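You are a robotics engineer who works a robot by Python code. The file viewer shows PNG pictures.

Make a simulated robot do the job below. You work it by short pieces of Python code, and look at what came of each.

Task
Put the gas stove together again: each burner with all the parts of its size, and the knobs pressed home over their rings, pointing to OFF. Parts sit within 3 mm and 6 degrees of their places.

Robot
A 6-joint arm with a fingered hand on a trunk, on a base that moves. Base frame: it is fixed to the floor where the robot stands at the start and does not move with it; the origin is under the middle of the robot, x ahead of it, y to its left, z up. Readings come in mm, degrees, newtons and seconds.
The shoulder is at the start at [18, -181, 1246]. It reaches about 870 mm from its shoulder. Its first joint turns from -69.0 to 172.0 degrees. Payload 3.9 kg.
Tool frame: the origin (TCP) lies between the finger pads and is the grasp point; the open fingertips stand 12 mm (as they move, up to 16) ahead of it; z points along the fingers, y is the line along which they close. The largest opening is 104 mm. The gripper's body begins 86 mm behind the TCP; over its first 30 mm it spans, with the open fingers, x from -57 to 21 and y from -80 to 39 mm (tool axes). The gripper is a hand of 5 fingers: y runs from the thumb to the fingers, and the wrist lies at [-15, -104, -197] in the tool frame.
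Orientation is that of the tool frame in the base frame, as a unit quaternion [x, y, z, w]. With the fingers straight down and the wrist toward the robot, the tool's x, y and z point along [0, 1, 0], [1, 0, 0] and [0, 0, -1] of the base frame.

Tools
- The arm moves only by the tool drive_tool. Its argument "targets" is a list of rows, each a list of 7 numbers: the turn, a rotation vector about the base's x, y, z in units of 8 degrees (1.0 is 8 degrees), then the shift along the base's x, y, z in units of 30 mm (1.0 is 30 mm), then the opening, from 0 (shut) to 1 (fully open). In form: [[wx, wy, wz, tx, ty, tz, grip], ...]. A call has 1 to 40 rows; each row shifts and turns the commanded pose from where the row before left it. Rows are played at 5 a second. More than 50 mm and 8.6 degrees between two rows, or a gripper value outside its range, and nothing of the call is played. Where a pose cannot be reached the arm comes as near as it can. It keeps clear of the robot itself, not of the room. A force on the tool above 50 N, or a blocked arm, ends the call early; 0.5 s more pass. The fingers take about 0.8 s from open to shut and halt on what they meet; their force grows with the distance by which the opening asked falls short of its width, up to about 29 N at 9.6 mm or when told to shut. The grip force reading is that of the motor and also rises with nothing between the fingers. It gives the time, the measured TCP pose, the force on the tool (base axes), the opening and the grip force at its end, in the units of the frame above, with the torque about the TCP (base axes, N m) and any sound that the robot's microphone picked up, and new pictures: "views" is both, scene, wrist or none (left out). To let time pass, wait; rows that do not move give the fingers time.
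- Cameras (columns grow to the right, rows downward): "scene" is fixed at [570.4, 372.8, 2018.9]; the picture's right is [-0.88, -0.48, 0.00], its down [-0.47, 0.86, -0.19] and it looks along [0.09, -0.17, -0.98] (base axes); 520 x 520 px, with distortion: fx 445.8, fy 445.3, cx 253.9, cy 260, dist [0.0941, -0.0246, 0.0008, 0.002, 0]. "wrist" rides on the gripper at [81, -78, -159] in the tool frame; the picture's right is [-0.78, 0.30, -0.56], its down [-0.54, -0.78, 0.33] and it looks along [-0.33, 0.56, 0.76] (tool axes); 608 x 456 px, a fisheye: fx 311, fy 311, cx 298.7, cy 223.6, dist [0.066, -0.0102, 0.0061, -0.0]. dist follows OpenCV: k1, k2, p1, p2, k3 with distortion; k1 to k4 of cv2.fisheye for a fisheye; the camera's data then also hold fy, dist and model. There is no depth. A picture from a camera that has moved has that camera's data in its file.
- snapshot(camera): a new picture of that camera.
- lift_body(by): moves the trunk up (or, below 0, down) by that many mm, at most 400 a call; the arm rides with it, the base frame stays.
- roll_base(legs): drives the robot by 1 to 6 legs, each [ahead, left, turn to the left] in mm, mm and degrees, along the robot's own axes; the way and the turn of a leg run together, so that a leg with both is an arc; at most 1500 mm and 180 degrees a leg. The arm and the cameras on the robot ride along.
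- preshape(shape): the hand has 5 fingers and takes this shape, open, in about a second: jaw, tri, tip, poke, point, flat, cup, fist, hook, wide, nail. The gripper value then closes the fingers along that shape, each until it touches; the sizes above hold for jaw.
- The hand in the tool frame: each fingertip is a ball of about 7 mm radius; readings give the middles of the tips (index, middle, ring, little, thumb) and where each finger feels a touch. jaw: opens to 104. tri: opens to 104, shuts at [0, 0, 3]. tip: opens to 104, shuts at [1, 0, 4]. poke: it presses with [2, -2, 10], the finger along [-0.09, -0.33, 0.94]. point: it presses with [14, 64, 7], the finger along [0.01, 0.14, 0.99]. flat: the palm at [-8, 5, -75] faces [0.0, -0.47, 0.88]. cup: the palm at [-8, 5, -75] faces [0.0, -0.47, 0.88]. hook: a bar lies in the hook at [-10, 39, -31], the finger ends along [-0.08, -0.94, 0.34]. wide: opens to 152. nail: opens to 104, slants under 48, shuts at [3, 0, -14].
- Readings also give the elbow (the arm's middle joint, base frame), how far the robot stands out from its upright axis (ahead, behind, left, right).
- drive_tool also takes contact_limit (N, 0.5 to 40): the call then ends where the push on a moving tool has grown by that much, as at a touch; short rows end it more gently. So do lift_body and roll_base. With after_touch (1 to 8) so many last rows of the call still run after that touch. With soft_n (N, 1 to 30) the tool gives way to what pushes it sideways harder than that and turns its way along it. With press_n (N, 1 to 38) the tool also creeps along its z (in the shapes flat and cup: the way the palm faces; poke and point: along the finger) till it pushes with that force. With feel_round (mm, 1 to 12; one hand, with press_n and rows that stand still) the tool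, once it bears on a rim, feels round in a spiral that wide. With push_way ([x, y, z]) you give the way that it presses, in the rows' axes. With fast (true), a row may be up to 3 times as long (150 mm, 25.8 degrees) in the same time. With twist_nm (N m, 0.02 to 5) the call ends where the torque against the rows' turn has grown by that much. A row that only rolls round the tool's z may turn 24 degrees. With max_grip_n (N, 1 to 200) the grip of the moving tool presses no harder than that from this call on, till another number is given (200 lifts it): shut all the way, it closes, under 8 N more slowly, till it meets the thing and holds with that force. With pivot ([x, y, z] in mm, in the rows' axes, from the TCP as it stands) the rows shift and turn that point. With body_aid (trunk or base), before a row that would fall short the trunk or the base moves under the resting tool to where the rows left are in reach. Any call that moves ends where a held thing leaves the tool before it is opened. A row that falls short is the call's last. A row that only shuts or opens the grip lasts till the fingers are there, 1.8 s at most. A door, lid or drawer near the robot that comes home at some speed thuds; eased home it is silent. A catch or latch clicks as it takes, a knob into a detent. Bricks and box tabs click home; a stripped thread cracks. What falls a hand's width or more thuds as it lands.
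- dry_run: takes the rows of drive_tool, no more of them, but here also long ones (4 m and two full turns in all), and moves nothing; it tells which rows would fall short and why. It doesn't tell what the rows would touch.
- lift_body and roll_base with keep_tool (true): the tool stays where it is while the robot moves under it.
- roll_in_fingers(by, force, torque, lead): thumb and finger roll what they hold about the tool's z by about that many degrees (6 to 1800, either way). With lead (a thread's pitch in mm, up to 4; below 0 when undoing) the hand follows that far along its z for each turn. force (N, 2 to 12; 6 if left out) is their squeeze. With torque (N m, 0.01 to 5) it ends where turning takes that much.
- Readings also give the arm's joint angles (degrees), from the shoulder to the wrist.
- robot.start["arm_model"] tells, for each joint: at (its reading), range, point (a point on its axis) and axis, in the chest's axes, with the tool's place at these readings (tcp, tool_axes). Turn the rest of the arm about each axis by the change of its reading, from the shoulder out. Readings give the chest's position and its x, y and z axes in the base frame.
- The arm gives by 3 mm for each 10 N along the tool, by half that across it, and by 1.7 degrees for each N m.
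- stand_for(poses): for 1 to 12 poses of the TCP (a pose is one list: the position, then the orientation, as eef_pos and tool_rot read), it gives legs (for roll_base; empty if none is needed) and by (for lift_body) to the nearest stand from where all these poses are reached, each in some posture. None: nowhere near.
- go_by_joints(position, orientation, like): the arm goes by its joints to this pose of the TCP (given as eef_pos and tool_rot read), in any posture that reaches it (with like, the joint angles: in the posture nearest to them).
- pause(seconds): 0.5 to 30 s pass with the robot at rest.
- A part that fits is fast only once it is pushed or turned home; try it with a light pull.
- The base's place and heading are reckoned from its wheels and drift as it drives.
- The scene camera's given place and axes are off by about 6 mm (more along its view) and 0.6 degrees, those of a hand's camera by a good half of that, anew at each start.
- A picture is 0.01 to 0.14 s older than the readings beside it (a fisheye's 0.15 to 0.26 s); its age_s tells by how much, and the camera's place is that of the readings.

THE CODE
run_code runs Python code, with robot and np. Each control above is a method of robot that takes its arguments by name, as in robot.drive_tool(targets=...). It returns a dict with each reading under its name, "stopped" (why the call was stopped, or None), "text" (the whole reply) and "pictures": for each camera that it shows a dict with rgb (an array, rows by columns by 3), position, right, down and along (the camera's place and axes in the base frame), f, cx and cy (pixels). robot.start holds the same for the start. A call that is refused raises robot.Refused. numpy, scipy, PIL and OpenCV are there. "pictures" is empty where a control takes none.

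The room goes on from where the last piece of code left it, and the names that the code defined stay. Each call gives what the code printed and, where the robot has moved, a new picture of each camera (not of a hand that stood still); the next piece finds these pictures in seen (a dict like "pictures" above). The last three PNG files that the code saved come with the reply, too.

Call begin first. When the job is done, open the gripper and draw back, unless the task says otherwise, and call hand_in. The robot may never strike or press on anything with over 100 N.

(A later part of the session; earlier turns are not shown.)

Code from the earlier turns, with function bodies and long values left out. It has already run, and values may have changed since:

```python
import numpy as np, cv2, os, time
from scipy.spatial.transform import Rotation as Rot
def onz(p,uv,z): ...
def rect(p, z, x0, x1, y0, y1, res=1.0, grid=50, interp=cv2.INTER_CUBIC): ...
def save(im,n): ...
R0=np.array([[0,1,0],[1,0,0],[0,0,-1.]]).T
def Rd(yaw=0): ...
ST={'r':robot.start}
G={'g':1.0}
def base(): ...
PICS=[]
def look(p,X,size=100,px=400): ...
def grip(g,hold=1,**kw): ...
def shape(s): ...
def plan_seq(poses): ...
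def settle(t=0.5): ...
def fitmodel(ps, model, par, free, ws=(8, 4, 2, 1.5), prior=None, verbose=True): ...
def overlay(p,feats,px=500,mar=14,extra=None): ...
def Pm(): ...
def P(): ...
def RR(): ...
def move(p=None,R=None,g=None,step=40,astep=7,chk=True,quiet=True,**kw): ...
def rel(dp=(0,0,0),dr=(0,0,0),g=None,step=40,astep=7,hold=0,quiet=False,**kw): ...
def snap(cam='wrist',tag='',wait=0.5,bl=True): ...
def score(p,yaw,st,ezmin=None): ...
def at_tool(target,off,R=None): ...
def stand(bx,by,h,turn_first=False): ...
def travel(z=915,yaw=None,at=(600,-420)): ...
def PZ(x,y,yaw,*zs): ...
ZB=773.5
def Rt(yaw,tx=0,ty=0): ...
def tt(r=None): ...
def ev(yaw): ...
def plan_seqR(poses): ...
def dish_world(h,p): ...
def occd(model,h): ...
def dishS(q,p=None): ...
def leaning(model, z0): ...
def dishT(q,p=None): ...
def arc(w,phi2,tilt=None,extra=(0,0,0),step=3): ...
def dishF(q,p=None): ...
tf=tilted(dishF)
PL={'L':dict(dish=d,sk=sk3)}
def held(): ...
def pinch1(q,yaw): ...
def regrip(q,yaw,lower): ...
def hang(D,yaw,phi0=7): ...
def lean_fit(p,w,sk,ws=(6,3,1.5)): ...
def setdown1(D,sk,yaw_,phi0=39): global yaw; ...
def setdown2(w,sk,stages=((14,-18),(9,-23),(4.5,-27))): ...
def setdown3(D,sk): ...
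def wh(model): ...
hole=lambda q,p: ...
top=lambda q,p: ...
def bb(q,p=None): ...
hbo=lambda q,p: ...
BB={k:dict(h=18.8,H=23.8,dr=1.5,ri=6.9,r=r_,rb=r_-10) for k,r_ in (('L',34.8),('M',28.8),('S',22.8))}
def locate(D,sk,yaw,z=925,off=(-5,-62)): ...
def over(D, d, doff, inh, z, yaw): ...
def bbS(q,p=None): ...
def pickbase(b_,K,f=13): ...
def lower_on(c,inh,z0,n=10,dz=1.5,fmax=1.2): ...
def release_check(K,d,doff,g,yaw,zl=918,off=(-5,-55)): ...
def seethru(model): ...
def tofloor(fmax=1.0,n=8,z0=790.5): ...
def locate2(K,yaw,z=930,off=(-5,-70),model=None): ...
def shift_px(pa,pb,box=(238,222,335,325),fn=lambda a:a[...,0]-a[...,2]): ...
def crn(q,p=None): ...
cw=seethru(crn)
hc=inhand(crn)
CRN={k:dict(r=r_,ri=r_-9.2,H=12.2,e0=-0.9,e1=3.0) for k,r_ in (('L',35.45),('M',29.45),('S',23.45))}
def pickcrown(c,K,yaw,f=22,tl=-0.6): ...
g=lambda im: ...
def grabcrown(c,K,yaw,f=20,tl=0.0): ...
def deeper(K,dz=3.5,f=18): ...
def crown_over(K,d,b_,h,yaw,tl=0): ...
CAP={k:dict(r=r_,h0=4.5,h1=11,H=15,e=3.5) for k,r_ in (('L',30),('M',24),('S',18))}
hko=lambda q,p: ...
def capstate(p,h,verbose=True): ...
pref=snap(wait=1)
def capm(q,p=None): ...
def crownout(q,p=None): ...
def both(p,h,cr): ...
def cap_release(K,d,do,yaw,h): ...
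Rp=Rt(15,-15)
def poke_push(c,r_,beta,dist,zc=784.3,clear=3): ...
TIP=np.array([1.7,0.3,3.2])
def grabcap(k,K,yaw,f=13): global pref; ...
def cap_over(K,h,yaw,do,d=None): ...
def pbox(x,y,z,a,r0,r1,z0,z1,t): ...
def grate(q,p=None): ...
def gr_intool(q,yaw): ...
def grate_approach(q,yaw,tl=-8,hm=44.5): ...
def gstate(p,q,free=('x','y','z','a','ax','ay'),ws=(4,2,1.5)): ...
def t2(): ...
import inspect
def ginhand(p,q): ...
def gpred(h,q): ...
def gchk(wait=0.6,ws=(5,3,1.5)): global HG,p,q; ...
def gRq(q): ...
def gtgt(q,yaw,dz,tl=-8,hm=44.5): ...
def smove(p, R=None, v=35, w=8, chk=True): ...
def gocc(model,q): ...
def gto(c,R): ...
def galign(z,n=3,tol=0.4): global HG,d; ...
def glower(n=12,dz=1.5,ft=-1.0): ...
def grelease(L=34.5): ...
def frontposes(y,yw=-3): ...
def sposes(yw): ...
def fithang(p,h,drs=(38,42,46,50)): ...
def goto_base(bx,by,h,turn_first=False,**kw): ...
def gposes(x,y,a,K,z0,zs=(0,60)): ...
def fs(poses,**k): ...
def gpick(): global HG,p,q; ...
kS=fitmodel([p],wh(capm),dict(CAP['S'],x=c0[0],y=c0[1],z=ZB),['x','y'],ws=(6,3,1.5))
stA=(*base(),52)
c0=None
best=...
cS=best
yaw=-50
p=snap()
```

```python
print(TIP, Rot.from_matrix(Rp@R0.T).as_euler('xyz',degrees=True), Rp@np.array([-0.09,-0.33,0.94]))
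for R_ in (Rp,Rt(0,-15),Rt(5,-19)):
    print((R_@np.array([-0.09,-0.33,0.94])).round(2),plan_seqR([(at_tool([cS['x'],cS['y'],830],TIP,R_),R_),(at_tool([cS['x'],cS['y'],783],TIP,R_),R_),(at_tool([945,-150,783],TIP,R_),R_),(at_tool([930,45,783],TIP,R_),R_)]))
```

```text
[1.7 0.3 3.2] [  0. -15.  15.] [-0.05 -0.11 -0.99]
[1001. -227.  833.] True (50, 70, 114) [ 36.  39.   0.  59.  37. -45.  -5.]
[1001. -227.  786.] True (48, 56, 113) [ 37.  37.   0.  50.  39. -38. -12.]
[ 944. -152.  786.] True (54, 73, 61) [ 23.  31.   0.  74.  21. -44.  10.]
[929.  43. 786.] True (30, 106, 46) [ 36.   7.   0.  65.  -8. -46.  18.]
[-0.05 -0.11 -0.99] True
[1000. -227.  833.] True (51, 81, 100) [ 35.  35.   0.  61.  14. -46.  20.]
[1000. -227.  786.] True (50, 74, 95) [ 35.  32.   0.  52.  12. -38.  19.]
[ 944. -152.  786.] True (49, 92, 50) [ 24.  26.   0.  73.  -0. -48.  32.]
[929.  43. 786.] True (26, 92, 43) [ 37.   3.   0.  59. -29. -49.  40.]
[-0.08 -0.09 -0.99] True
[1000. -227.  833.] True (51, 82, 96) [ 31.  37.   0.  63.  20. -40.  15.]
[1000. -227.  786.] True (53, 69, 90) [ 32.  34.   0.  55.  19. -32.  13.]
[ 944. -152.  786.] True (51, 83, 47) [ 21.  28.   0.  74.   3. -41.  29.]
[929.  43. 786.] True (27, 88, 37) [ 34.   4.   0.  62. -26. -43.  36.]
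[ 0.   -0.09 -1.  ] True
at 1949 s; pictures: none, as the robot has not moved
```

```python
move([965,-225,885],0,step=20,astep=6); shape('poke'); grip(1.0,hold=1); print(ST['r']['fingertips'])
Rq_=Rt(0,-15); TIP=np.array(ST['r']['fingertips'][0],float) if np.linalg.norm(np.array(ST['r']['fingertips'][0])-TIP)<4 else TIP
move(at_tool([cS['x'],cS['y'],835],TIP,Rq_),Rq_,step=15,astep=5); move(at_tool([cS['x'],cS['y'],806],TIP,Rq_),step=10); p=snap()
cS=fitmodel([p],seethru(crn),cS,['x','y'],ws=(6,3,1.5)); print(P()+RR()@np.array(ST['r']['fingertips'][0]))
save(np.hstack([overlay(p,crn(cS),px=700,mar=30),g(look(p,[cS['x'],cS['y'],785],110,700))]),'a.png')
```

```text
t 1951.9 p [963.8, -224.2, 886.4] e [-0.1 -0.1 -0.3] F [-0.3, -0.1, 0.5] gap 0.1 gf 0.0  
t 1952.4 p [963.9, -224.4, 886.3] e [-0.1 -0.1 -0.3] F [0.1, -0.1, -0.4] gap 0.1 gf 0.1  {'mean force': [0.51, -0.19, -0.31]}
[[2.9, 0.5, 3.2], [-9.2, -4.2, -47.5], [-24.3, -7.6, -54.9], [-36.9, -9.2, -61.0], [5.4, -3.1, -40.8]]
{'x': 1002.14, 'y': -224.48, 'frac': 0.48, 'rms': 0.29}
[1000.72 -225.15  805.93]
at 1955 s; pictures: scene, wrist, a.png
```

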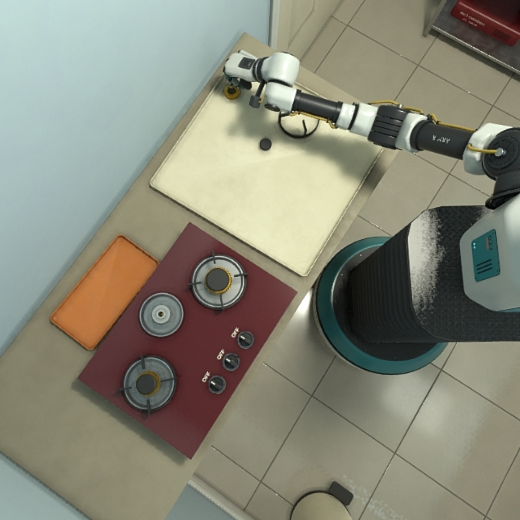

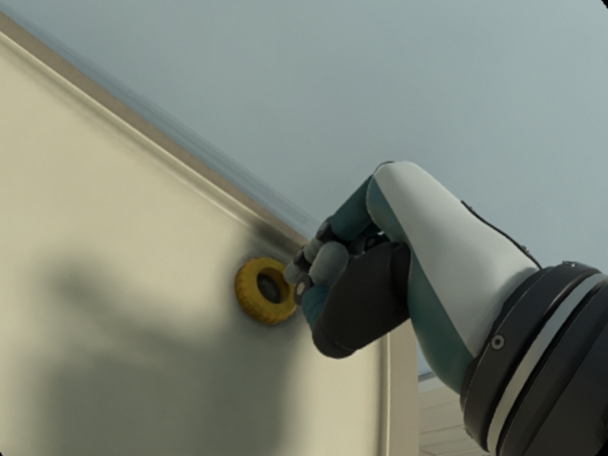

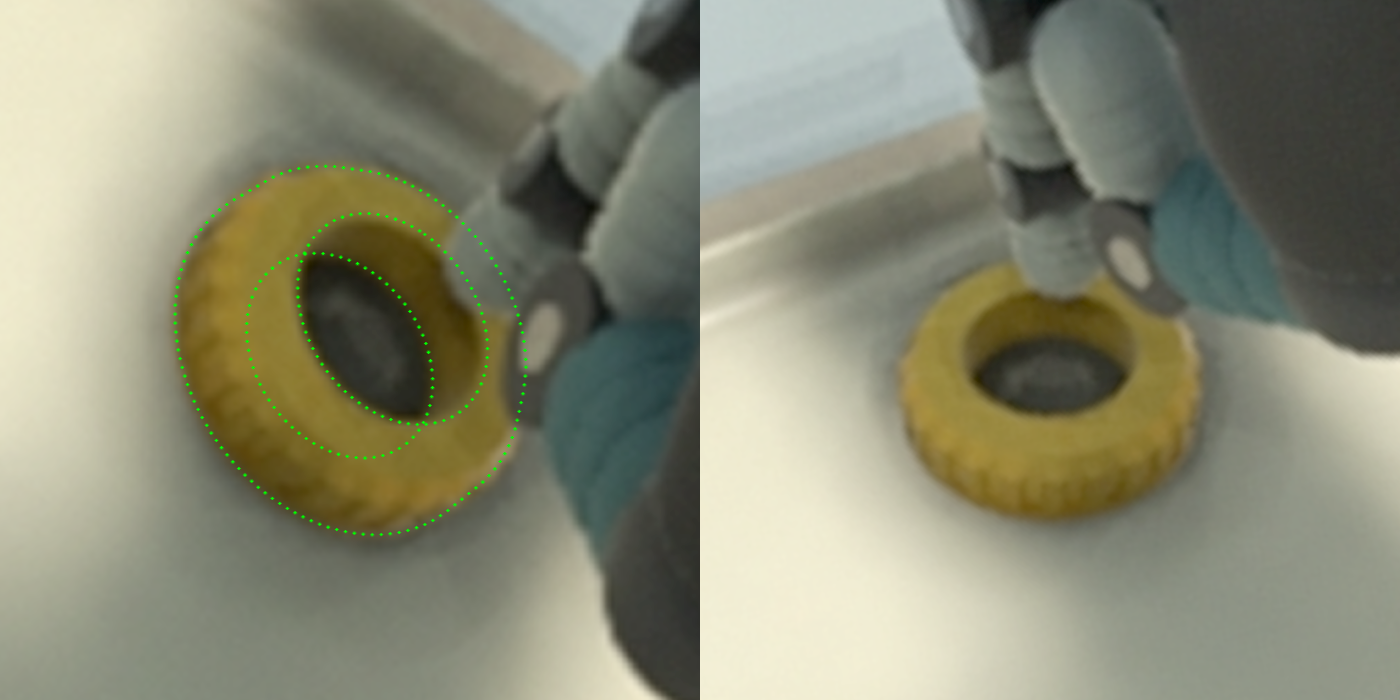

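```python
r=move(at_tool([cS['x'],cS['y'],783.3],TIP,Rq_),step=4,contact_limit=3); settle(); tt(); assert not r['stopped']
r=move(at_tool([950,-160,783.3],TIP,Rq_),step=10,contact_limit=5); assert not r['stopped']; p=snap(); tt()
a=g(look(p,[950,-160,785],110,700))
r=move(at_tool([932,45,783.3],TIP,Rq_),step=10,contact_limit=5); assert not r['stopped']
rel([0,-5,0],step=5,quiet=True); rel([0,0,15],step=5,quiet=True); rel([-5,-15,35],step=12,quiet=True); p=snap()
cS=fitmodel([p],cw,dict(cS,x=932.5,y=38),['x','y'],ws=(8,5,3,1.5))
save(np.hstack([a,overlay(p,crn(cS),px=700,mar=30)]),'a.png')
```

```text
z 787.5 Fz 0.15 gap 0.1 gf 0.0 I(0.0,3.4|-) M(-4.2,-47.5|-) R(-7.6,-54.9|-) L(-9.2,-61.0|-) T(-3.1,-40.8|-) 
  z 786.8 Fz 0.28 gap 0.1 gf 0.0 I(-0.4,3.2|-) M(-4.2,-47.5|-) R(-7.6,-54.9|-) L(-9.2,-61.0|-) T(-3.1,-40.8|-) 
{'x': 934.9, 'y': 37.14, 'frac': 0.6, 'rms': 0.28}
at 1974 s; pictures: scene, wrist, a.png
```

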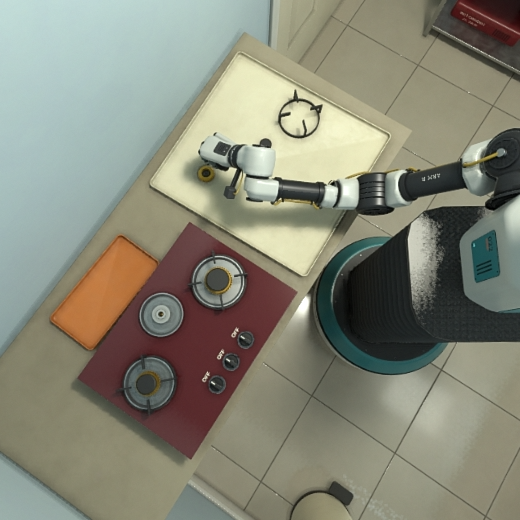

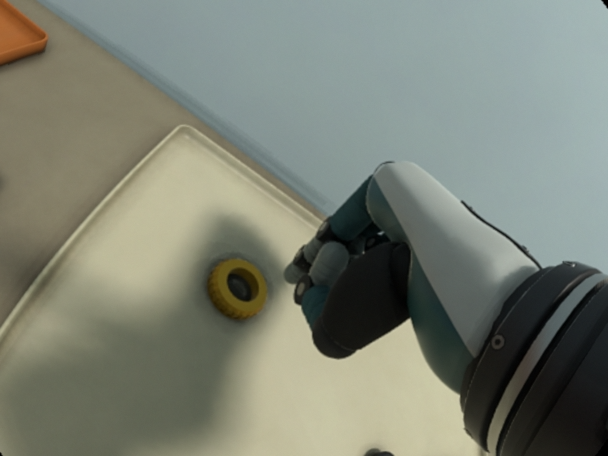

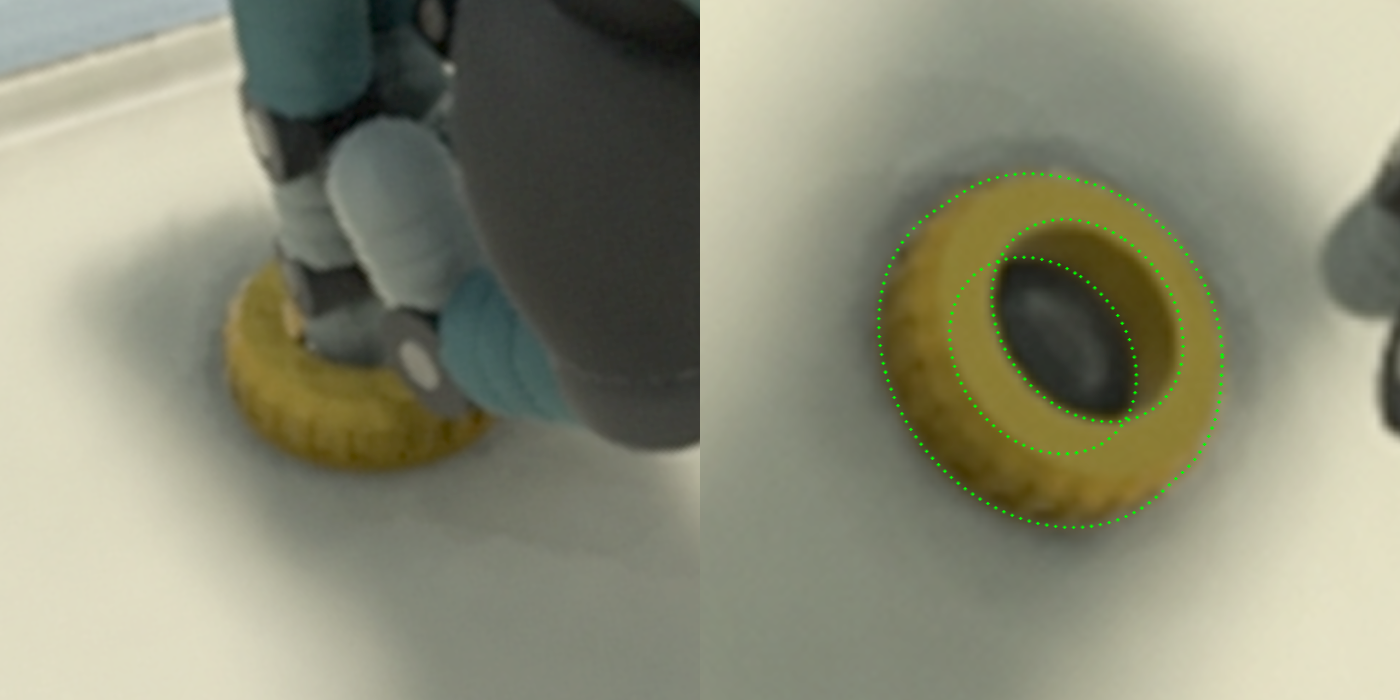

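```python
move([880,-70,880],-5,step=20,astep=6); shape('tri'); grip(0.45,hold=1,max_grip_n=12)
yaw=-10
print(plan_seq([([kS['x'],kS['y'],830],yaw),([kS['x'],kS['y'],786],yaw),([850,20,795],0),([875,100,786],8)]))
move([kS['x'],kS['y']-20,850],yaw,step=20,astep=6); p=snap(); kS=fitmodel([p],wh(capm),kS,['x','y'],ws=(8,4,1.5))
hK=grabcap(kS,'S',yaw)
```

```text
t 1976.4 p [879.4, -70.0, 880.5] e [-0.2 -0.2 -4.9] F [-0.6, 0.3, 0.2] gap 96.5 gf 0.1  
t 1978.3 p [879.4, -70.0, 880.5] e [-0.2 -0.2 -4.9] F [-0.3, -0.1, -0.3] gap 46.6 gf 0.1  {'mean force': [-0.19, 0.03, 0.06]}
[np.float64(826.43026517438), np.float64(-127.62346028694783), 830] -10 True (28, 112, 33) [ 17.  24.   0. 101.   0. -86.  41.]
[np.float64(826.43026517438), np.float64(-127.62346028694783), 786] -10 True (33, 118, 24) [ 15.  22.   0.  96.  -2. -79.  42.]
[850, 20, 795] 0 True (26, 130, 22) [ 31.   3.   0.  80. -15. -75.  30.]
[875, 100, 786] 8 True (21, 107, 49) [ 41.  -2.   0.  61. -17. -65.  26.]
True
{'x': 828.43, 'y': -128.29, 'frac': 0.97, 'rms': 0.29}
{'x': 828.18, 'y': -128.13, 'frac': 0.75, 'rms': 0.2}
  z 785.9 Fz 1.47 gap 45.8 gf 0.0 I(30.8,4.4|30.2,12.3) M(30.2,3.2|-) R(-6.8,-55.3|-) L(-9.7,-61.9|-) T(-30.1,3.5|-34.5,12.4) 
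t 1989.5 p [826.8, -128.2, 785.8] e [  0.    0.  -10.1] F [0.4, -0.1, 1.2] gap 31.2 gf 5.8  {'mean force': [0.0, 0.4, 1.88], 'touch': [[8.2, 17.3, 5.1], [-6.2, 16.2, 2.5], None, None, [0.7, -18.9, 3.6]]}
t 1991.6 p [826.9, -128.1, 786.1] e [  0.1  -0.1 -10.1] F [0.0, 0.1, 1.3] gap 27.3 gf 10.1  {'mean force': [0.07, -0.29, 1.13], 'touch': [[8.3, 17.6, 5.9], [-7.3, 15.6, 3.5], None, None, [0.8, -17.6, 3.3]]}
  z 786.2 Fz 1.42 gap 27.3 gf 8.7 I(20.5,4.7|18.2,6.3) M(20.1,4.3|16.1,4.1) R(-4.4,-64.8|-) L(-4.9,-70.4|-) T(-22.7,3.2|-17.9,4.0) 
{'x': 0.45, 'y': 1.2, 'frac': 0.33, 'rms': 0.3}
  z 792.8 Fz -0.67 gap 27.3 gf 10.2 I(20.5,4.7|17.1,3.8) M(20.1,3.7|15.8,3.2) R(-4.4,-64.8|-) L(-4.9,-70.4|-) T(-22.7,3.2|-18.2,3.4) 
   in hand {'x': 1.34, 'y': -0.06, 'z': 10.0, 'frac': 0.28} (array([-0., -0.], dtype=float32), 1.0)
  z 791.6 Fz -0.73 gap 27.1 gf 9.3 I(20.5,4.7|16.8,3.8) M(20.1,3.7|15.8,3.9) R(-4.4,-64.8|-) L(-4.9,-70.4|-) T(-23.0,3.1|-17.9,3.3) 
   in hand {'x': 0.96, 'y': -0.27, 'z': 9.81, 'frac': 0.28} (array([0.52, 0.43], dtype=float32), 0.989)
at 1996 s; pictures: scene, wrist, a.png
```

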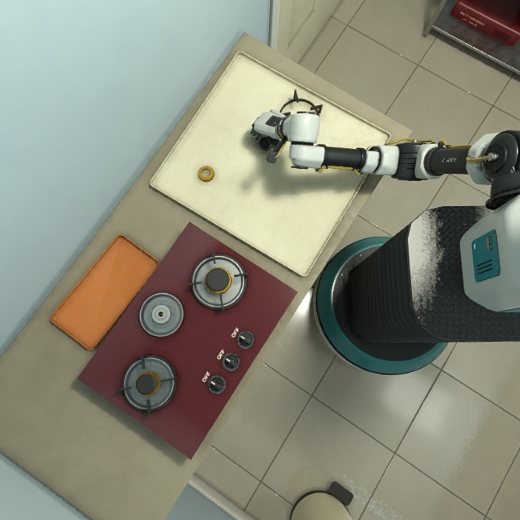

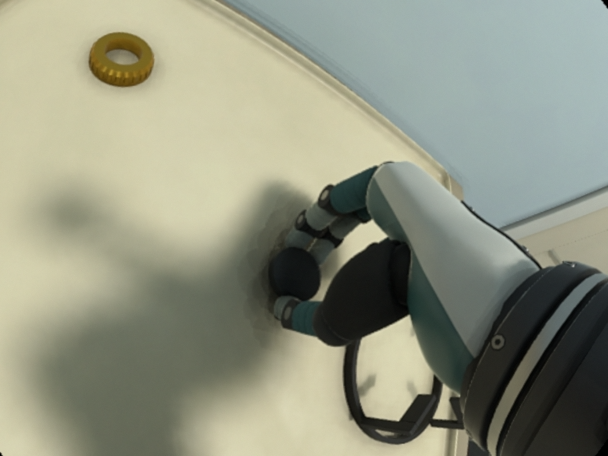

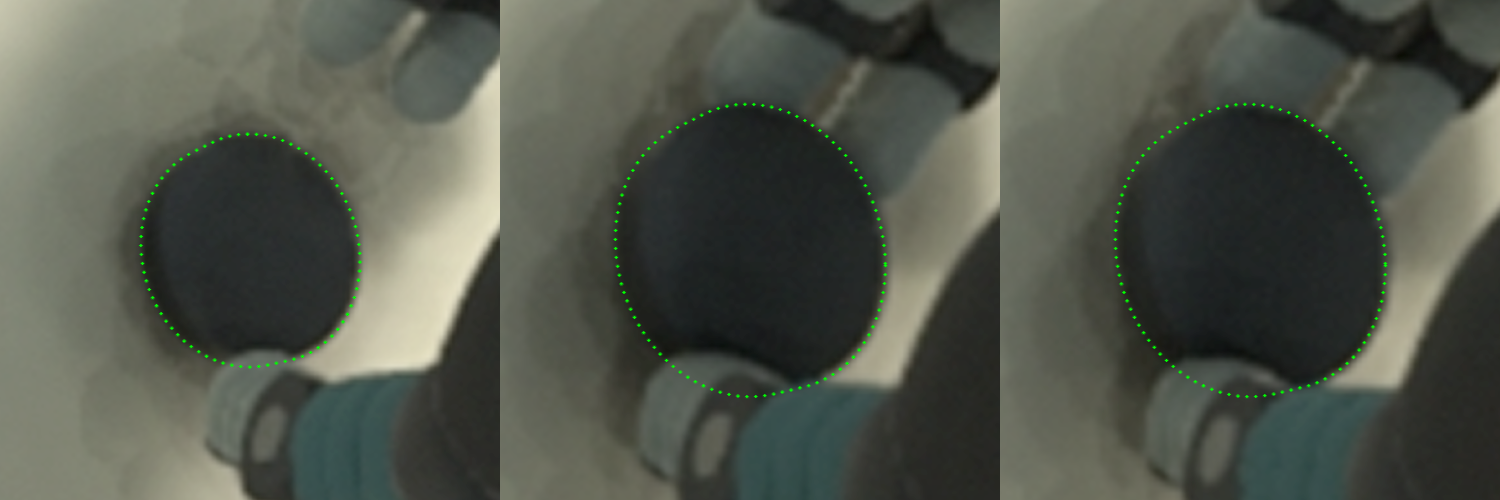

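```python
smove([850,10,794],Rd(0),v=40); tt(); smove([872,100,792],Rd(8),v=40); p=snap(); tt(); assert held(); capstate(p,hK)
tofloor(fmax=0.5,z0=789)
g1=G['g']; grip(g1+7/104,hold=2); grip(g1+20/104,hold=1); rel([0,0,10],step=4,quiet=True); rel([-5,-25,45],step=12,quiet=True); p=snap()
kS=fitmodel([p],wh(capm),dict(kS,x=872,y=100),['x','y'],ws=(6,3,1.5))
save(overlay(p,capm(kS),px=500,mar=30),'a.png')
print('A3',fs(gposes(780,-253,-46,'S',ZB,(0,30))+gposes(760,20,5,'S',ZB,(0,30)),ds=(52,),n=200))
for a_ in (0,20,41):
  for xy in ((780,40),(900,60)):
    print('B2',a_,xy,fs(gposes(*xy,a_,'S',ZB,(0,100))+gposes(807,449,41,'S',849),ds=(52,),n=200))
```

```text
z 793.8 Fz -0.9 gap 28.0 gf 12.3 I(20.5,4.7|17.0,4.3) M(20.7,4.6|16.7,4.2) R(-4.4,-64.8|-) L(-4.9,-70.4|-) T(-23.1,3.0|-17.4,2.8) 
  z 792.5 Fz -0.69 gap 28.0 gf 12.1 I(20.5,4.7|17.1,4.0) M(20.7,4.6|16.2,3.9) R(-4.4,-64.8|-) L(-4.9,-70.4|-) T(-23.1,3.0|-17.9,3.0) 
   in hand {'x': 0.68, 'y': 1.11, 'z': 11.31, 'frac': 0.35} (array([ 0.26, -0.41], dtype=float32), 0.965)
  z 785.8 Fz 1.74 gap 28.3 gf 13.0 I(20.5,4.7|16.2,4.8) M(21.2,3.0|15.9,3.4) R(-4.4,-64.8|-) L(-4.9,-70.4|-) T(-22.8,2.8|-18.9,4.2) 
t 2008.6 p [871.0, 101.0, 785.9] e [0.  0.  7.7] F [0.0, 0.5, 2.5] gap 31.1 gf 0.1  {'mean force': [0.06, -0.29, 2.49], 'touch': [[8.6, 20.5, 9.2], [-5.6, 16.8, 2.9], None, None, [2.1, -23.3, 7.6]]}
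t 2009.5 p [871.2, 101.1, 785.9] e [ 0.1 -0.1  7.9] F [1.3, 0.6, 1.5] gap 45.8 gf 10.1  {'mean force': [-0.07, 0.27, 2.39], 'touch': [None, [-12.5, 27.4, 12.0], None, None, None]}
t 2010.7 p [873.0, 101.1, 790.9] e [-0.1  0.1  7.7] F [-0.2, 0.4, 0.7] gap 44.5 gf 0.2 STOP:stopped in row 3: the held thing left the tool 
{'x': 875.66, 'y': 101.57, 'frac': 0.91, 'rms': 0.3}
A3 (array([121., 210.,  11.,  52.]), 100)
B2 0 (780, 40) (array([ 18., 291.,  24.,  52.]), 83)
B2 0 (900, 60) (array([ 81., 313.,  26.,  52.]), 89)
B2 20 (780, 40) (array([ 19., 311.,  21.,  52.]), 77)
B2 20 (900, 60) (array([ 90., 259.,  29.,  52.]), 78)
B2 41 (780, 40) (array([ 25., 235.,  26.,  52.]), 69)
B2 41 (900, 60) (array([77., 45., 44., 52.]), 72)
at 2013 s; pictures: scene, wrist, a.png
```

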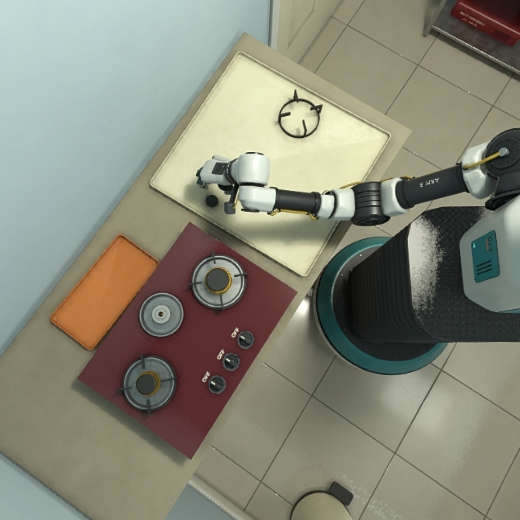

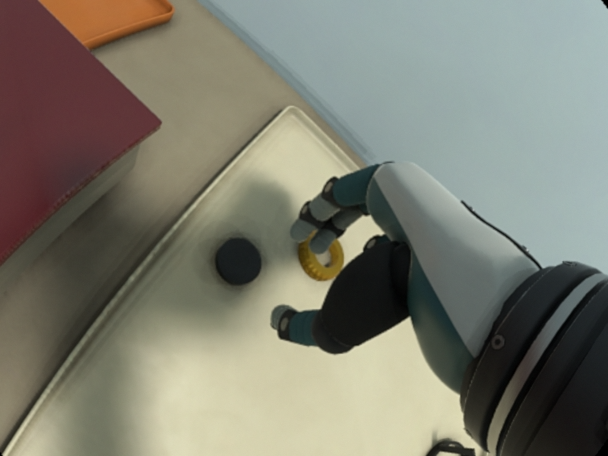

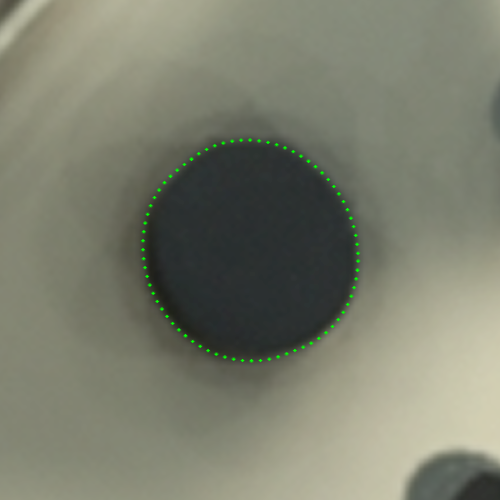

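```python
travel(950,at=(620,-390)); stand(120,130,42); print(P(),base())
p=snap(); dS=fitmodel([p],tf,PL['S']['dish'],['x','y'],ws=(14,8,4,1.5))
print(plan_seq([([900,100,930],10),([935,37,835],0),([935,37,786],0),([930,60,860],3),([900,170,905],10),([870,330,908],18),([807,449,908],22),([807,449,880],22)]))
```

```text
base [123.5 130.7  42.2] dt 2.3 t 2018.1 p [840.7, 256.7, 950.4] e [ 0.2 -0.1 37.1] F [0.4, 0.3, 0.0] gap 44.9 gf 0.1  
[839.4 257.9 950.4] [123.6 130.7  42.2]
{'x': 805.49, 'y': 450.08, 'frac': 1.0, 'rms': 0.15}
[900, 100, 930] 10 True (26, 90, 110) [ 38.  40.   0.  81.  21. -83.  23.]
[935, 37, 835] 0 True (36, 79, 117) [ 35.  40.   0.  62.  17. -66.  27.]
[935, 37, 786] 0 True (53, 72, 108) [ 35.  37.   0.  55.  15. -58.  26.]
[930, 60, 860] 3 True (45, 78, 110) [ 37.  39.   0.  67.  18. -70.  25.]
[900, 170, 905] 10 True (35, 89, 112) [ 44.  28.   0.  73.   9. -80.  22.]
[870, 330, 908] 18 True (32, 94, 62) [ 56.   9.   0.  59.  -6. -75.  18.]
[807, 449, 908] 22 True (19, 82, 81) [ 60.  -4.   0.  49. -17. -72.  23.]
[807, 449, 880] 22 True (19, 78, 93) [ 59.  -4.   0.  47. -17. -68.  25.]
True
at 2019 s; pictures: scene, wrist
```

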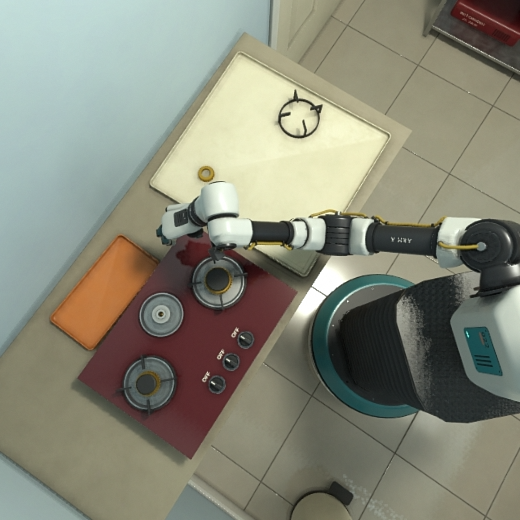

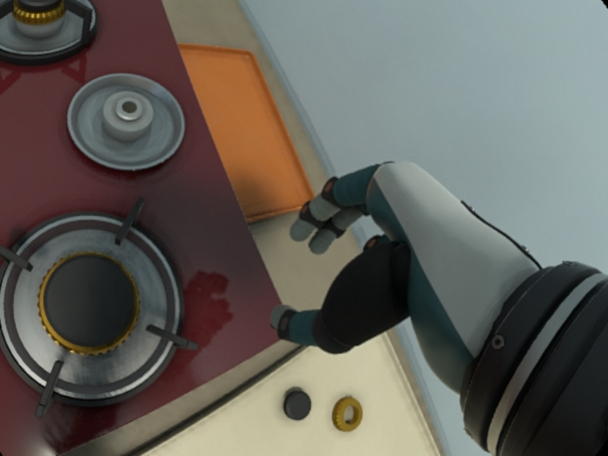

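```python
c0=onz(p,np.array([[347,413.]]),780)[0]; cS=fitmodel([p],cw,dict(cS,x=c0[0],y=c0[1]),['x','y'],ws=(6,3,1.5))
c0=onz(p,np.array([[297,404.]]),783)[0]; kS=fitmodel([p],wh(capm),dict(kS,x=c0[0],y=c0[1]),['x','y'],ws=(6,3,1.5))
PL['S']['dish']=dS
d,p=locate2('S',22,z=930,off=(-5,-40))
b=fitmodel([p],wh(bbS),dict(BB['S'],x=d['x']-1,y=d['y']-0.6,z=d['z']+2.1),['x','y'],ws=(4,2,1.5)); PL['S'].update(dish=d,base=b)
move([860,330,935],18,step=25); move([900,120,920],5,step=25,astep=6); move([cS['x']-8,cS['y']-25,850],0,g=(2*23.45+11)/104,step=20); p=snap()
cS=fitmodel([p],cw,cS,['x','y'],ws=(8,4,1.5))
save(overlay(p,crn(cS),px=600,mar=30),'a.png')
```

```text
{'x': 933.24, 'y': 40.6, 'frac': 0.36, 'rms': 0.45}
{'x': 874.21, 'y': 103.51, 'frac': 0.97, 'rms': 0.13}
{'x': 806.78, 'y': 448.98, 'z': 848.75, 'frac': 1.0, 'rms': 0.1}
{'x': 805.47, 'y': 448.32, 'frac': 0.83, 'rms': 0.45}
{'x': 933.41, 'y': 40.19, 'frac': 0.46, 'rms': 0.47}
at 2028 s; pictures: scene, wrist, a.png
```

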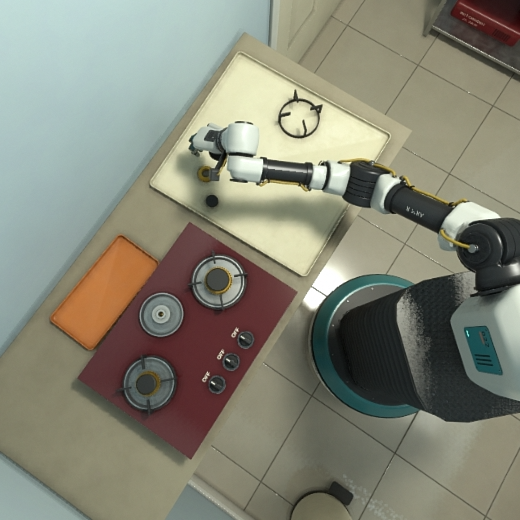

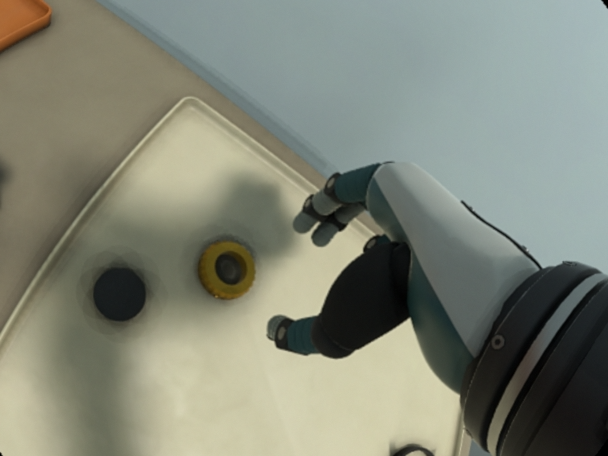

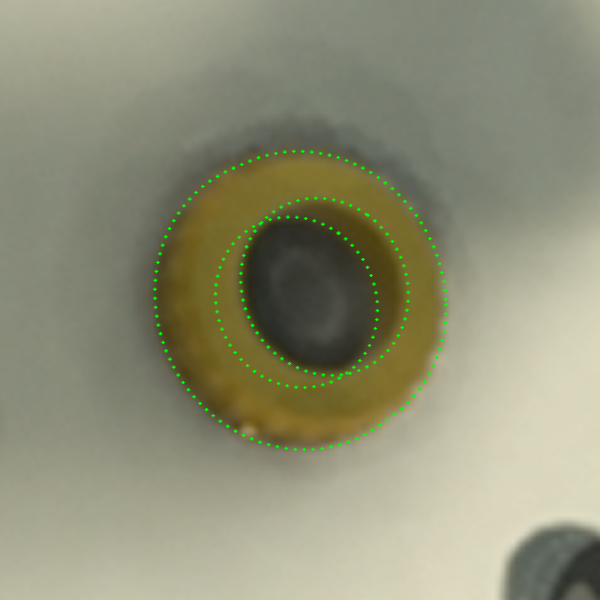

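```python
def crstate(p,h):
    h2=fitmodel([p],seethru(hc),h,['x','y','z'],ws=(3,2,1.5),verbose=False)
    print('   in hand',{k:round(float(h2[k]),2) for k in('x','y','z','frac')},shift_px(pref,p,box=(255,238,325,312))); return h2
yaw=0; c=cS
move([c['x'],c['y'],825],Rd(yaw),step=15); move([c['x'],c['y'],803],step=10); p=snap()
c=fitmodel([p],cw,c,['x','y'],ws=(5,3,1.5))
move([c['x'],c['y'],795],step=4)
F=tofloor(fmax=2.2,z0=789); assert Pm()[2]<790
grip(0.2,hold=3,max_grip_n=6); gs=[]
for i in range(2): settle(); gs.append(ST['r']['finger_gap']); tt()
f=14; g0=np.mean(gs); grip((g0-0.35*(f-6)-f/2.9)/104,hold=3,max_grip_n=200); settle(); tt(); assert held()
rel([0,0,ST['r']['mean force'][2]/1.4+5],step=1.5,quiet=True); pref=snap(wait=0.7); tt(); assert held()
hC=fitmodel([pref],seethru(hc),dict(CRN['S'],x=0,y=0.5,z=12,tx=0,ty=0),['x','y'],ws=(4,2,1.5)); crstate(pref,hC)
for k in range(2):
    rel([0,0,12],step=12,quiet=True); rel([0,0,-12],step=12,quiet=True); p=snap(wait=2); tt(); assert held(); crstate(p,hC)
save(np.hstack([overlay(pref,hc(hC,pref),px=600,mar=20),overlay(p,hc(hC,p),px=600,mar=20)]),'a.png')
```

```text
{'x': 932.9, 'y': 38.24, 'frac': 0.51, 'rms': 0.36}
  z 786.9 Fz 4.1 gap 56.8 gf 0.0 I(36.3,4.4|-) M(36.6,4.0|34.6,11.9) R(-6.9,-54.8|-) L(-8.1,-62.7|-) T(-37.3,2.8|-40.7,11.5) 
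t 2039.5 p [931.9, 40.0, 787.1] e [-0.1 -0.1 -0.2] F [0.2, -0.3, 5.2] gap 40.5 gf 5.7  {'mean force': [-0.39, -0.29, 5.77], 'touch': [[10.0, 22.8, 7.0], [-6.9, 20.3, 3.3], None, None, [1.7, -28.9, 7.0]]}
  z 785.6 Fz 5.1 gap 40.5 gf 6.1 I(25.7,4.0|23.1,6.9) M(25.4,3.9|20.1,4.1) R(-6.5,-63.2|-) L(-6.2,-68.3|-) T(-30.2,2.2|-28.8,6.5) 
  z 785.6 Fz 5.04 gap 40.5 gf 6.0 I(25.7,4.0|24.0,7.0) M(25.4,3.9|20.1,3.8) R(-6.4,-65.5|-) L(-5.3,-69.8|-) T(-30.2,2.2|-29.6,7.2) 
t 2042.6 p [934.3, 39.8, 785.9] e [ 0.  -0.2 -0.2] F [0.7, 0.3, 2.0] gap 36.8 gf 11.8  {'mean force': [-0.22, 0.09, 1.29], 'touch': [[9.4, 20.2, 4.3], [-7.1, 19.4, 4.3], None, None, [1.0, -25.9, 3.8]]}
  z 785.9 Fz 2.83 gap 36.6 gf 11.8 I(25.6,4.2|21.2,4.5) M(24.4,4.4|20.3,4.1) R(-3.9,-65.9|-) L(-5.3,-71.3|-) T(-30.3,3.2|-25.9,4.1) 
  z 790.5 Fz -1.09 gap 36.6 gf 11.9 I(25.6,4.2|20.6,4.0) M(24.4,4.4|19.5,4.2) R(-3.9,-65.9|-) L(-5.3,-71.3|-) T(-30.3,3.2|-24.3,4.7) 
{'x': 0.96, 'y': -0.83, 'frac': 0.35, 'rms': 0.46}
   in hand {'x': 0.37, 'y': 0.05, 'z': 13.75, 'frac': 0.37} (array([-0., -0.], dtype=float32), 1.0)
  z 790.8 Fz -1.14 gap 36.7 gf 11.9 I(25.6,4.2|20.3,3.4) M(23.5,3.4|20.4,3.9) R(-3.9,-65.9|-) L(-5.3,-71.3|-) T(-30.3,3.2|-24.2,4.2) 
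   in hand {'x': -0.11, 'y': 0.24, 'z': 14.09, 'frac': 0.36} (array([0.35, 0.16], dtype=float32), 0.998)
  z 790.0 Fz -0.94 gap 37.8 gf 15.1 I(25.1,3.7|20.8,4.1) M(24.1,3.8|18.4,4.1) R(-3.9,-65.9|-) L(-5.3,-71.3|-) T(-30.3,3.0|-25.1,2.3) 
   in hand {'x': -0.25, 'y': 0.46, 'z': 14.82, 'frac': 0.31} (array([0.24, 0.25], dtype=float32), 0.997)
at 2053 s; pictures: scene, wrist, a.png
```

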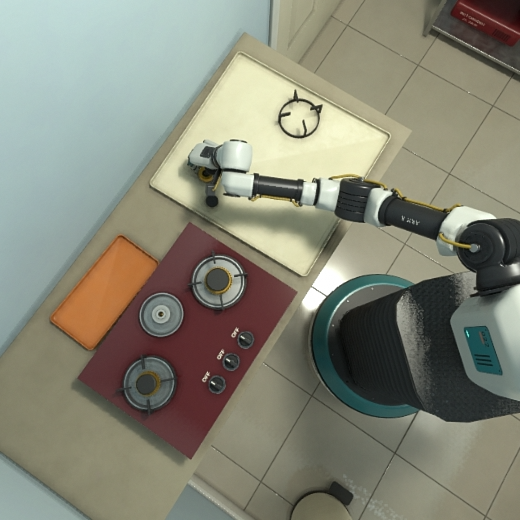

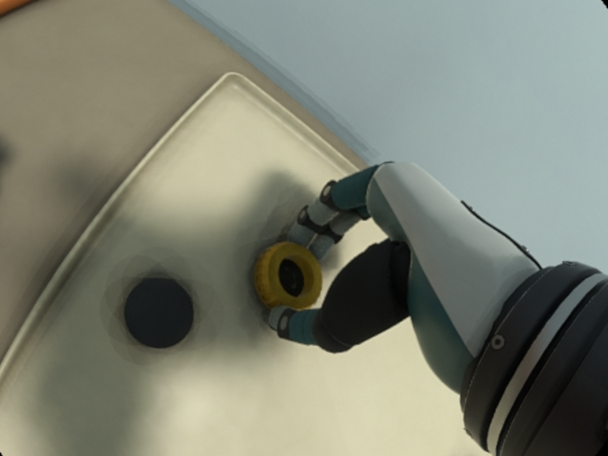

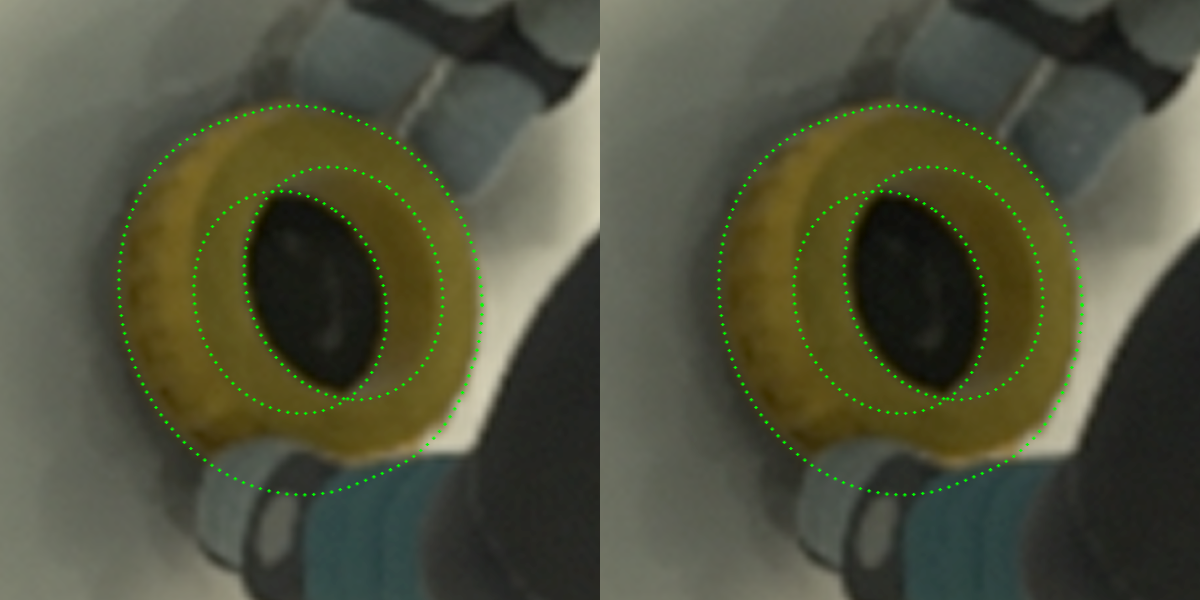

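```python
smove([925,60,830],Rd(2),v=35); p=snap(wait=0.5); tt(); assert held(); crstate(p,hC)
s_=shift_px(pref,p,box=(255,238,325,312)); assert s_ is None or np.abs(s_[0]).max()<1.5
smove([870,190,918],Rd(10),v=55); tt(); assert held()
smove([840,410,918],Rd(20),v=65); p=snap(wait=0.5); tt(); assert held(); crstate(p,hC)
hC=fitmodel([p],seethru(hc),hC,['x','y'],ws=(3,2,1.5))
d=fitmodel([p],tf,PL['S']['dish'],['x','y','z'],ws=(5,3,1.5))
b=fitmodel([p],wh(bbS),dict(b,x=d['x']-1.3,y=d['y']-0.65,z=d['z']+2.1),['x','y'],ws=(3,2,1.5))
save(overlay(p,hc(hC,p)+tf(d,p)+bbS(b),px=800,mar=15),'a.png')
```

```text
z 830.9 Fz -0.88 gap 37.7 gf 14.4 I(24.2,4.1|19.9,3.9) M(24.1,3.8|19.0,3.5) R(-3.9,-65.9|-) L(-5.3,-71.3|-) T(-30.1,3.8|-25.2,2.7) 
   in hand {'x': -0.54, 'y': 0.45, 'z': 14.7, 'frac': 0.26} (array([-0.34,  0.67], dtype=float32), 0.882)
  z 918.4 Fz -1.3 gap 37.7 gf 14.1 I(24.2,4.1|20.6,5.1) M(24.1,3.8|19.5,3.8) R(-3.9,-65.9|-) L(-5.3,-71.3|-) T(-30.1,3.8|-25.0,3.0) 
  z 916.9 Fz -1.15 gap 37.7 gf 14.0 I(24.2,4.1|21.0,3.7) M(24.1,3.8|19.7,4.0) R(-3.9,-65.9|-) L(-5.3,-71.3|-) T(-30.1,3.8|-24.8,3.4) 
   in hand {'x': 0.54, 'y': -1.2, 'z': 11.58, 'frac': 0.21} (array([-0.09,  0.69], dtype=float32), 0.646)
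{'x': 0.45, 'y': -0.92, 'frac': 0.22, 'rms': 0.43}
{'x': 807.43, 'y': 449.21, 'z': 849.12, 'frac': 0.92, 'rms': 0.11}
{'x': 806.25, 'y': 448.71, 'frac': 0.85, 'rms': 0.45}
at 2063 s; pictures: scene, wrist, a.png
```

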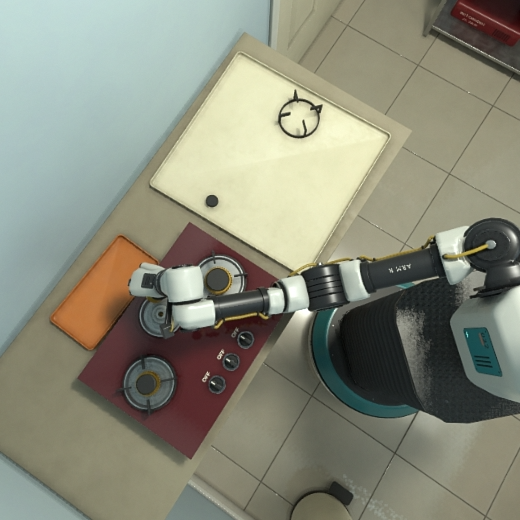

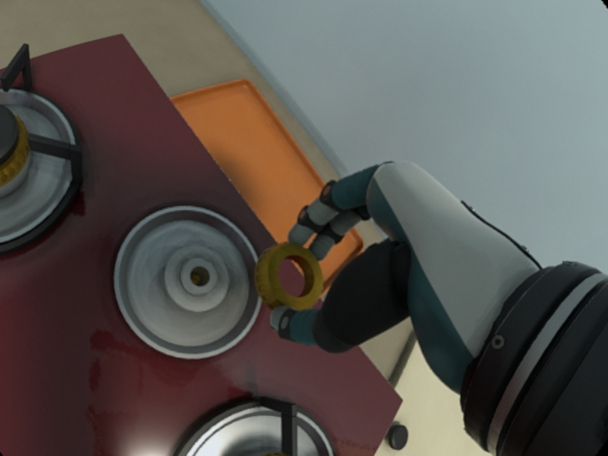

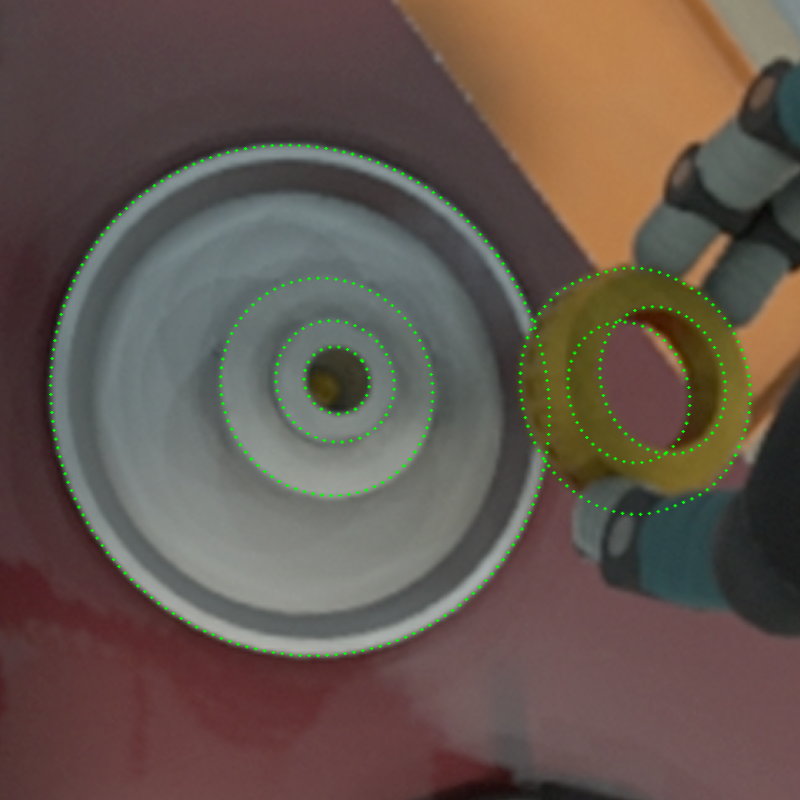

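```python
yaw=22; R=Rd(yaw); do=(1.2,0.55); inh=(0.5,-0.8)
tg_=lambda z:at_tool([d['x']-do[0],d['y']-do[1],z],[inh[0],inh[1],12],R)
smove(tg_(893),R,v=30)
for k in range(2):
    smove(tg_(880),R,v=15); p=snap(); tt()
    d=fitmodel([p],tf,d,['x','y','z'],ws=(3,1.5))
    h2=fitmodel([p],seethru(hc),hC,['x','y'],ws=(3,2,1.5))
    e_=np.array([d['x']-do[0],d['y']-do[1],0])-(P()+RR()@[inh[0],inh[1],12]); print('off',e_[:2].round(2))
    if np.hypot(*e_[:2])<0.6: break
b=dict(b,x=d['x']-do[0],y=d['y']-do[1],z=d['z']+2.1)
save(np.hstack([overlay(p,hc(h2,p)+bbS(b),px=750,mar=15),g(look(p,[b['x'],b['y'],878],80,750))]),'a.png')
```

```text
z 892.5 Fz -1.32 gap 37.7 gf 14.2 I(24.2,4.1|21.2,3.4) M(24.1,3.8|19.8,4.3) R(-3.9,-65.9|-) L(-5.3,-71.3|-) T(-30.1,3.8|-25.0,4.4) 
{'x': 808.15, 'y': 449.81, 'z': 849.58, 'frac': 0.66, 'rms': 0.12}
{'x': 0.66, 'y': -0.84, 'frac': 0.36, 'rms': 0.38}
off [1.04 0.06]
  z 891.2 Fz -1.13 gap 37.7 gf 15.0 I(24.2,4.1|21.0,4.5) M(24.1,3.8|19.3,4.0) R(-3.9,-65.9|-) L(-5.3,-71.3|-) T(-30.1,3.8|-25.3,3.8) 
{'x': 807.84, 'y': 450.32, 'z': 849.09, 'frac': 0.67, 'rms': 0.12}
{'x': 0.69, 'y': -0.8, 'frac': 0.37, 'rms': 0.34}
off [0.09 0.09]
at 2068 s; pictures: scene, wrist, a.png
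```

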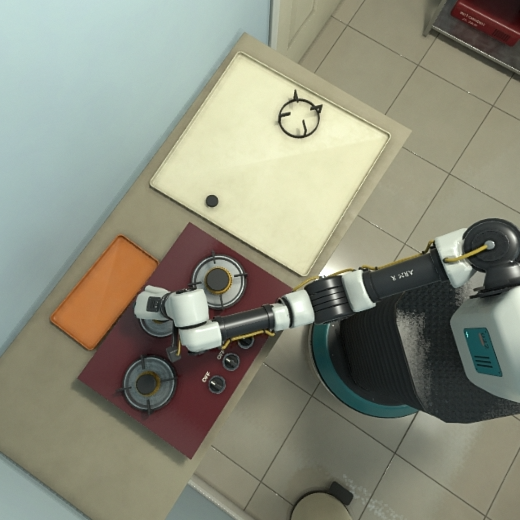

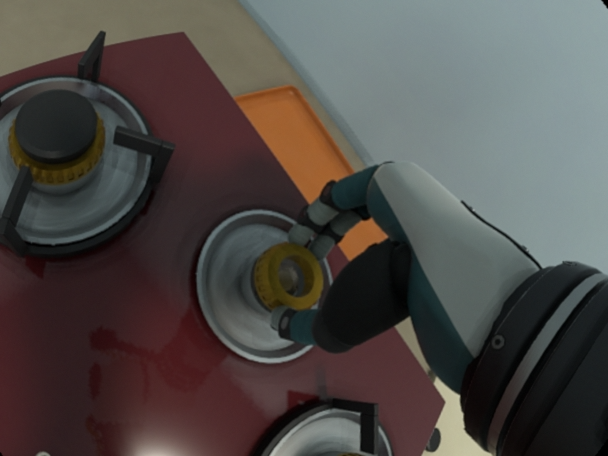

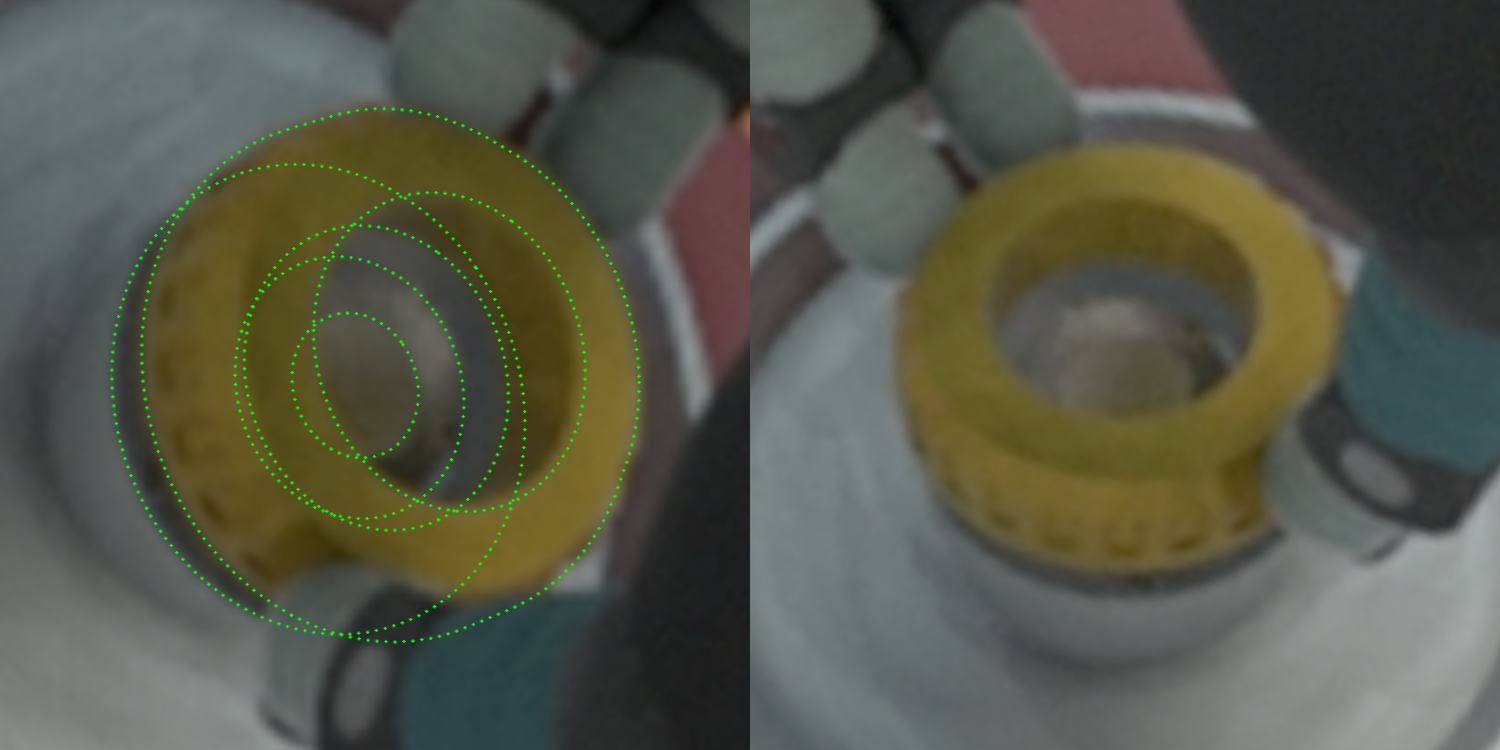

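```python
lower_on((b['x'],b['y']),(0.6,-0.8),889,n=11,dz=1.0,fmax=0.3)
p=snap(); save(g(look(p,[b['x'],b['y'],875],80,750)),'a.png')
```

```text
[807.6 449.5 888. ] [807.7 448.7 889. ] [-0.23, 0.23, -1.2]
[807.6 449.5 887. ] [808.  449.3 888.8] [0.45, 0.43, -1.41]
[807.6 449.5 886. ] [808.6 449.  886.8] [0.01, 0.08, -1.04]
[807.6 449.5 885. ] [808.  449.4 885.1] [0.05, -0.18, -0.73]
[807.6 449.5 884. ] [807.3 449.1 883.3] [-0.13, -0.26, -1.04]
[807.6 449.5 883. ] [806.7 449.5 882.4] [0.52, 0.04, -0.99]
[807.6 449.5 882. ] [807.2 449.3 882.2] [-0.02, 0.09, -0.77]
[807.6 449.5 881. ] [807.1 449.6 881.3] [0.8, 0.26, 0.9]
  z 881.3 Fz 0.9 gap 37.3 gf 13.9 I(23.8,3.2|19.8,3.1) M(24.1,3.8|18.5,3.8) R(-3.9,-65.9|-) L(-5.3,-71.3|-) T(-30.1,3.8|-24.9,2.8)
at 2077 s; pictures: scene, wrist, a.png
```

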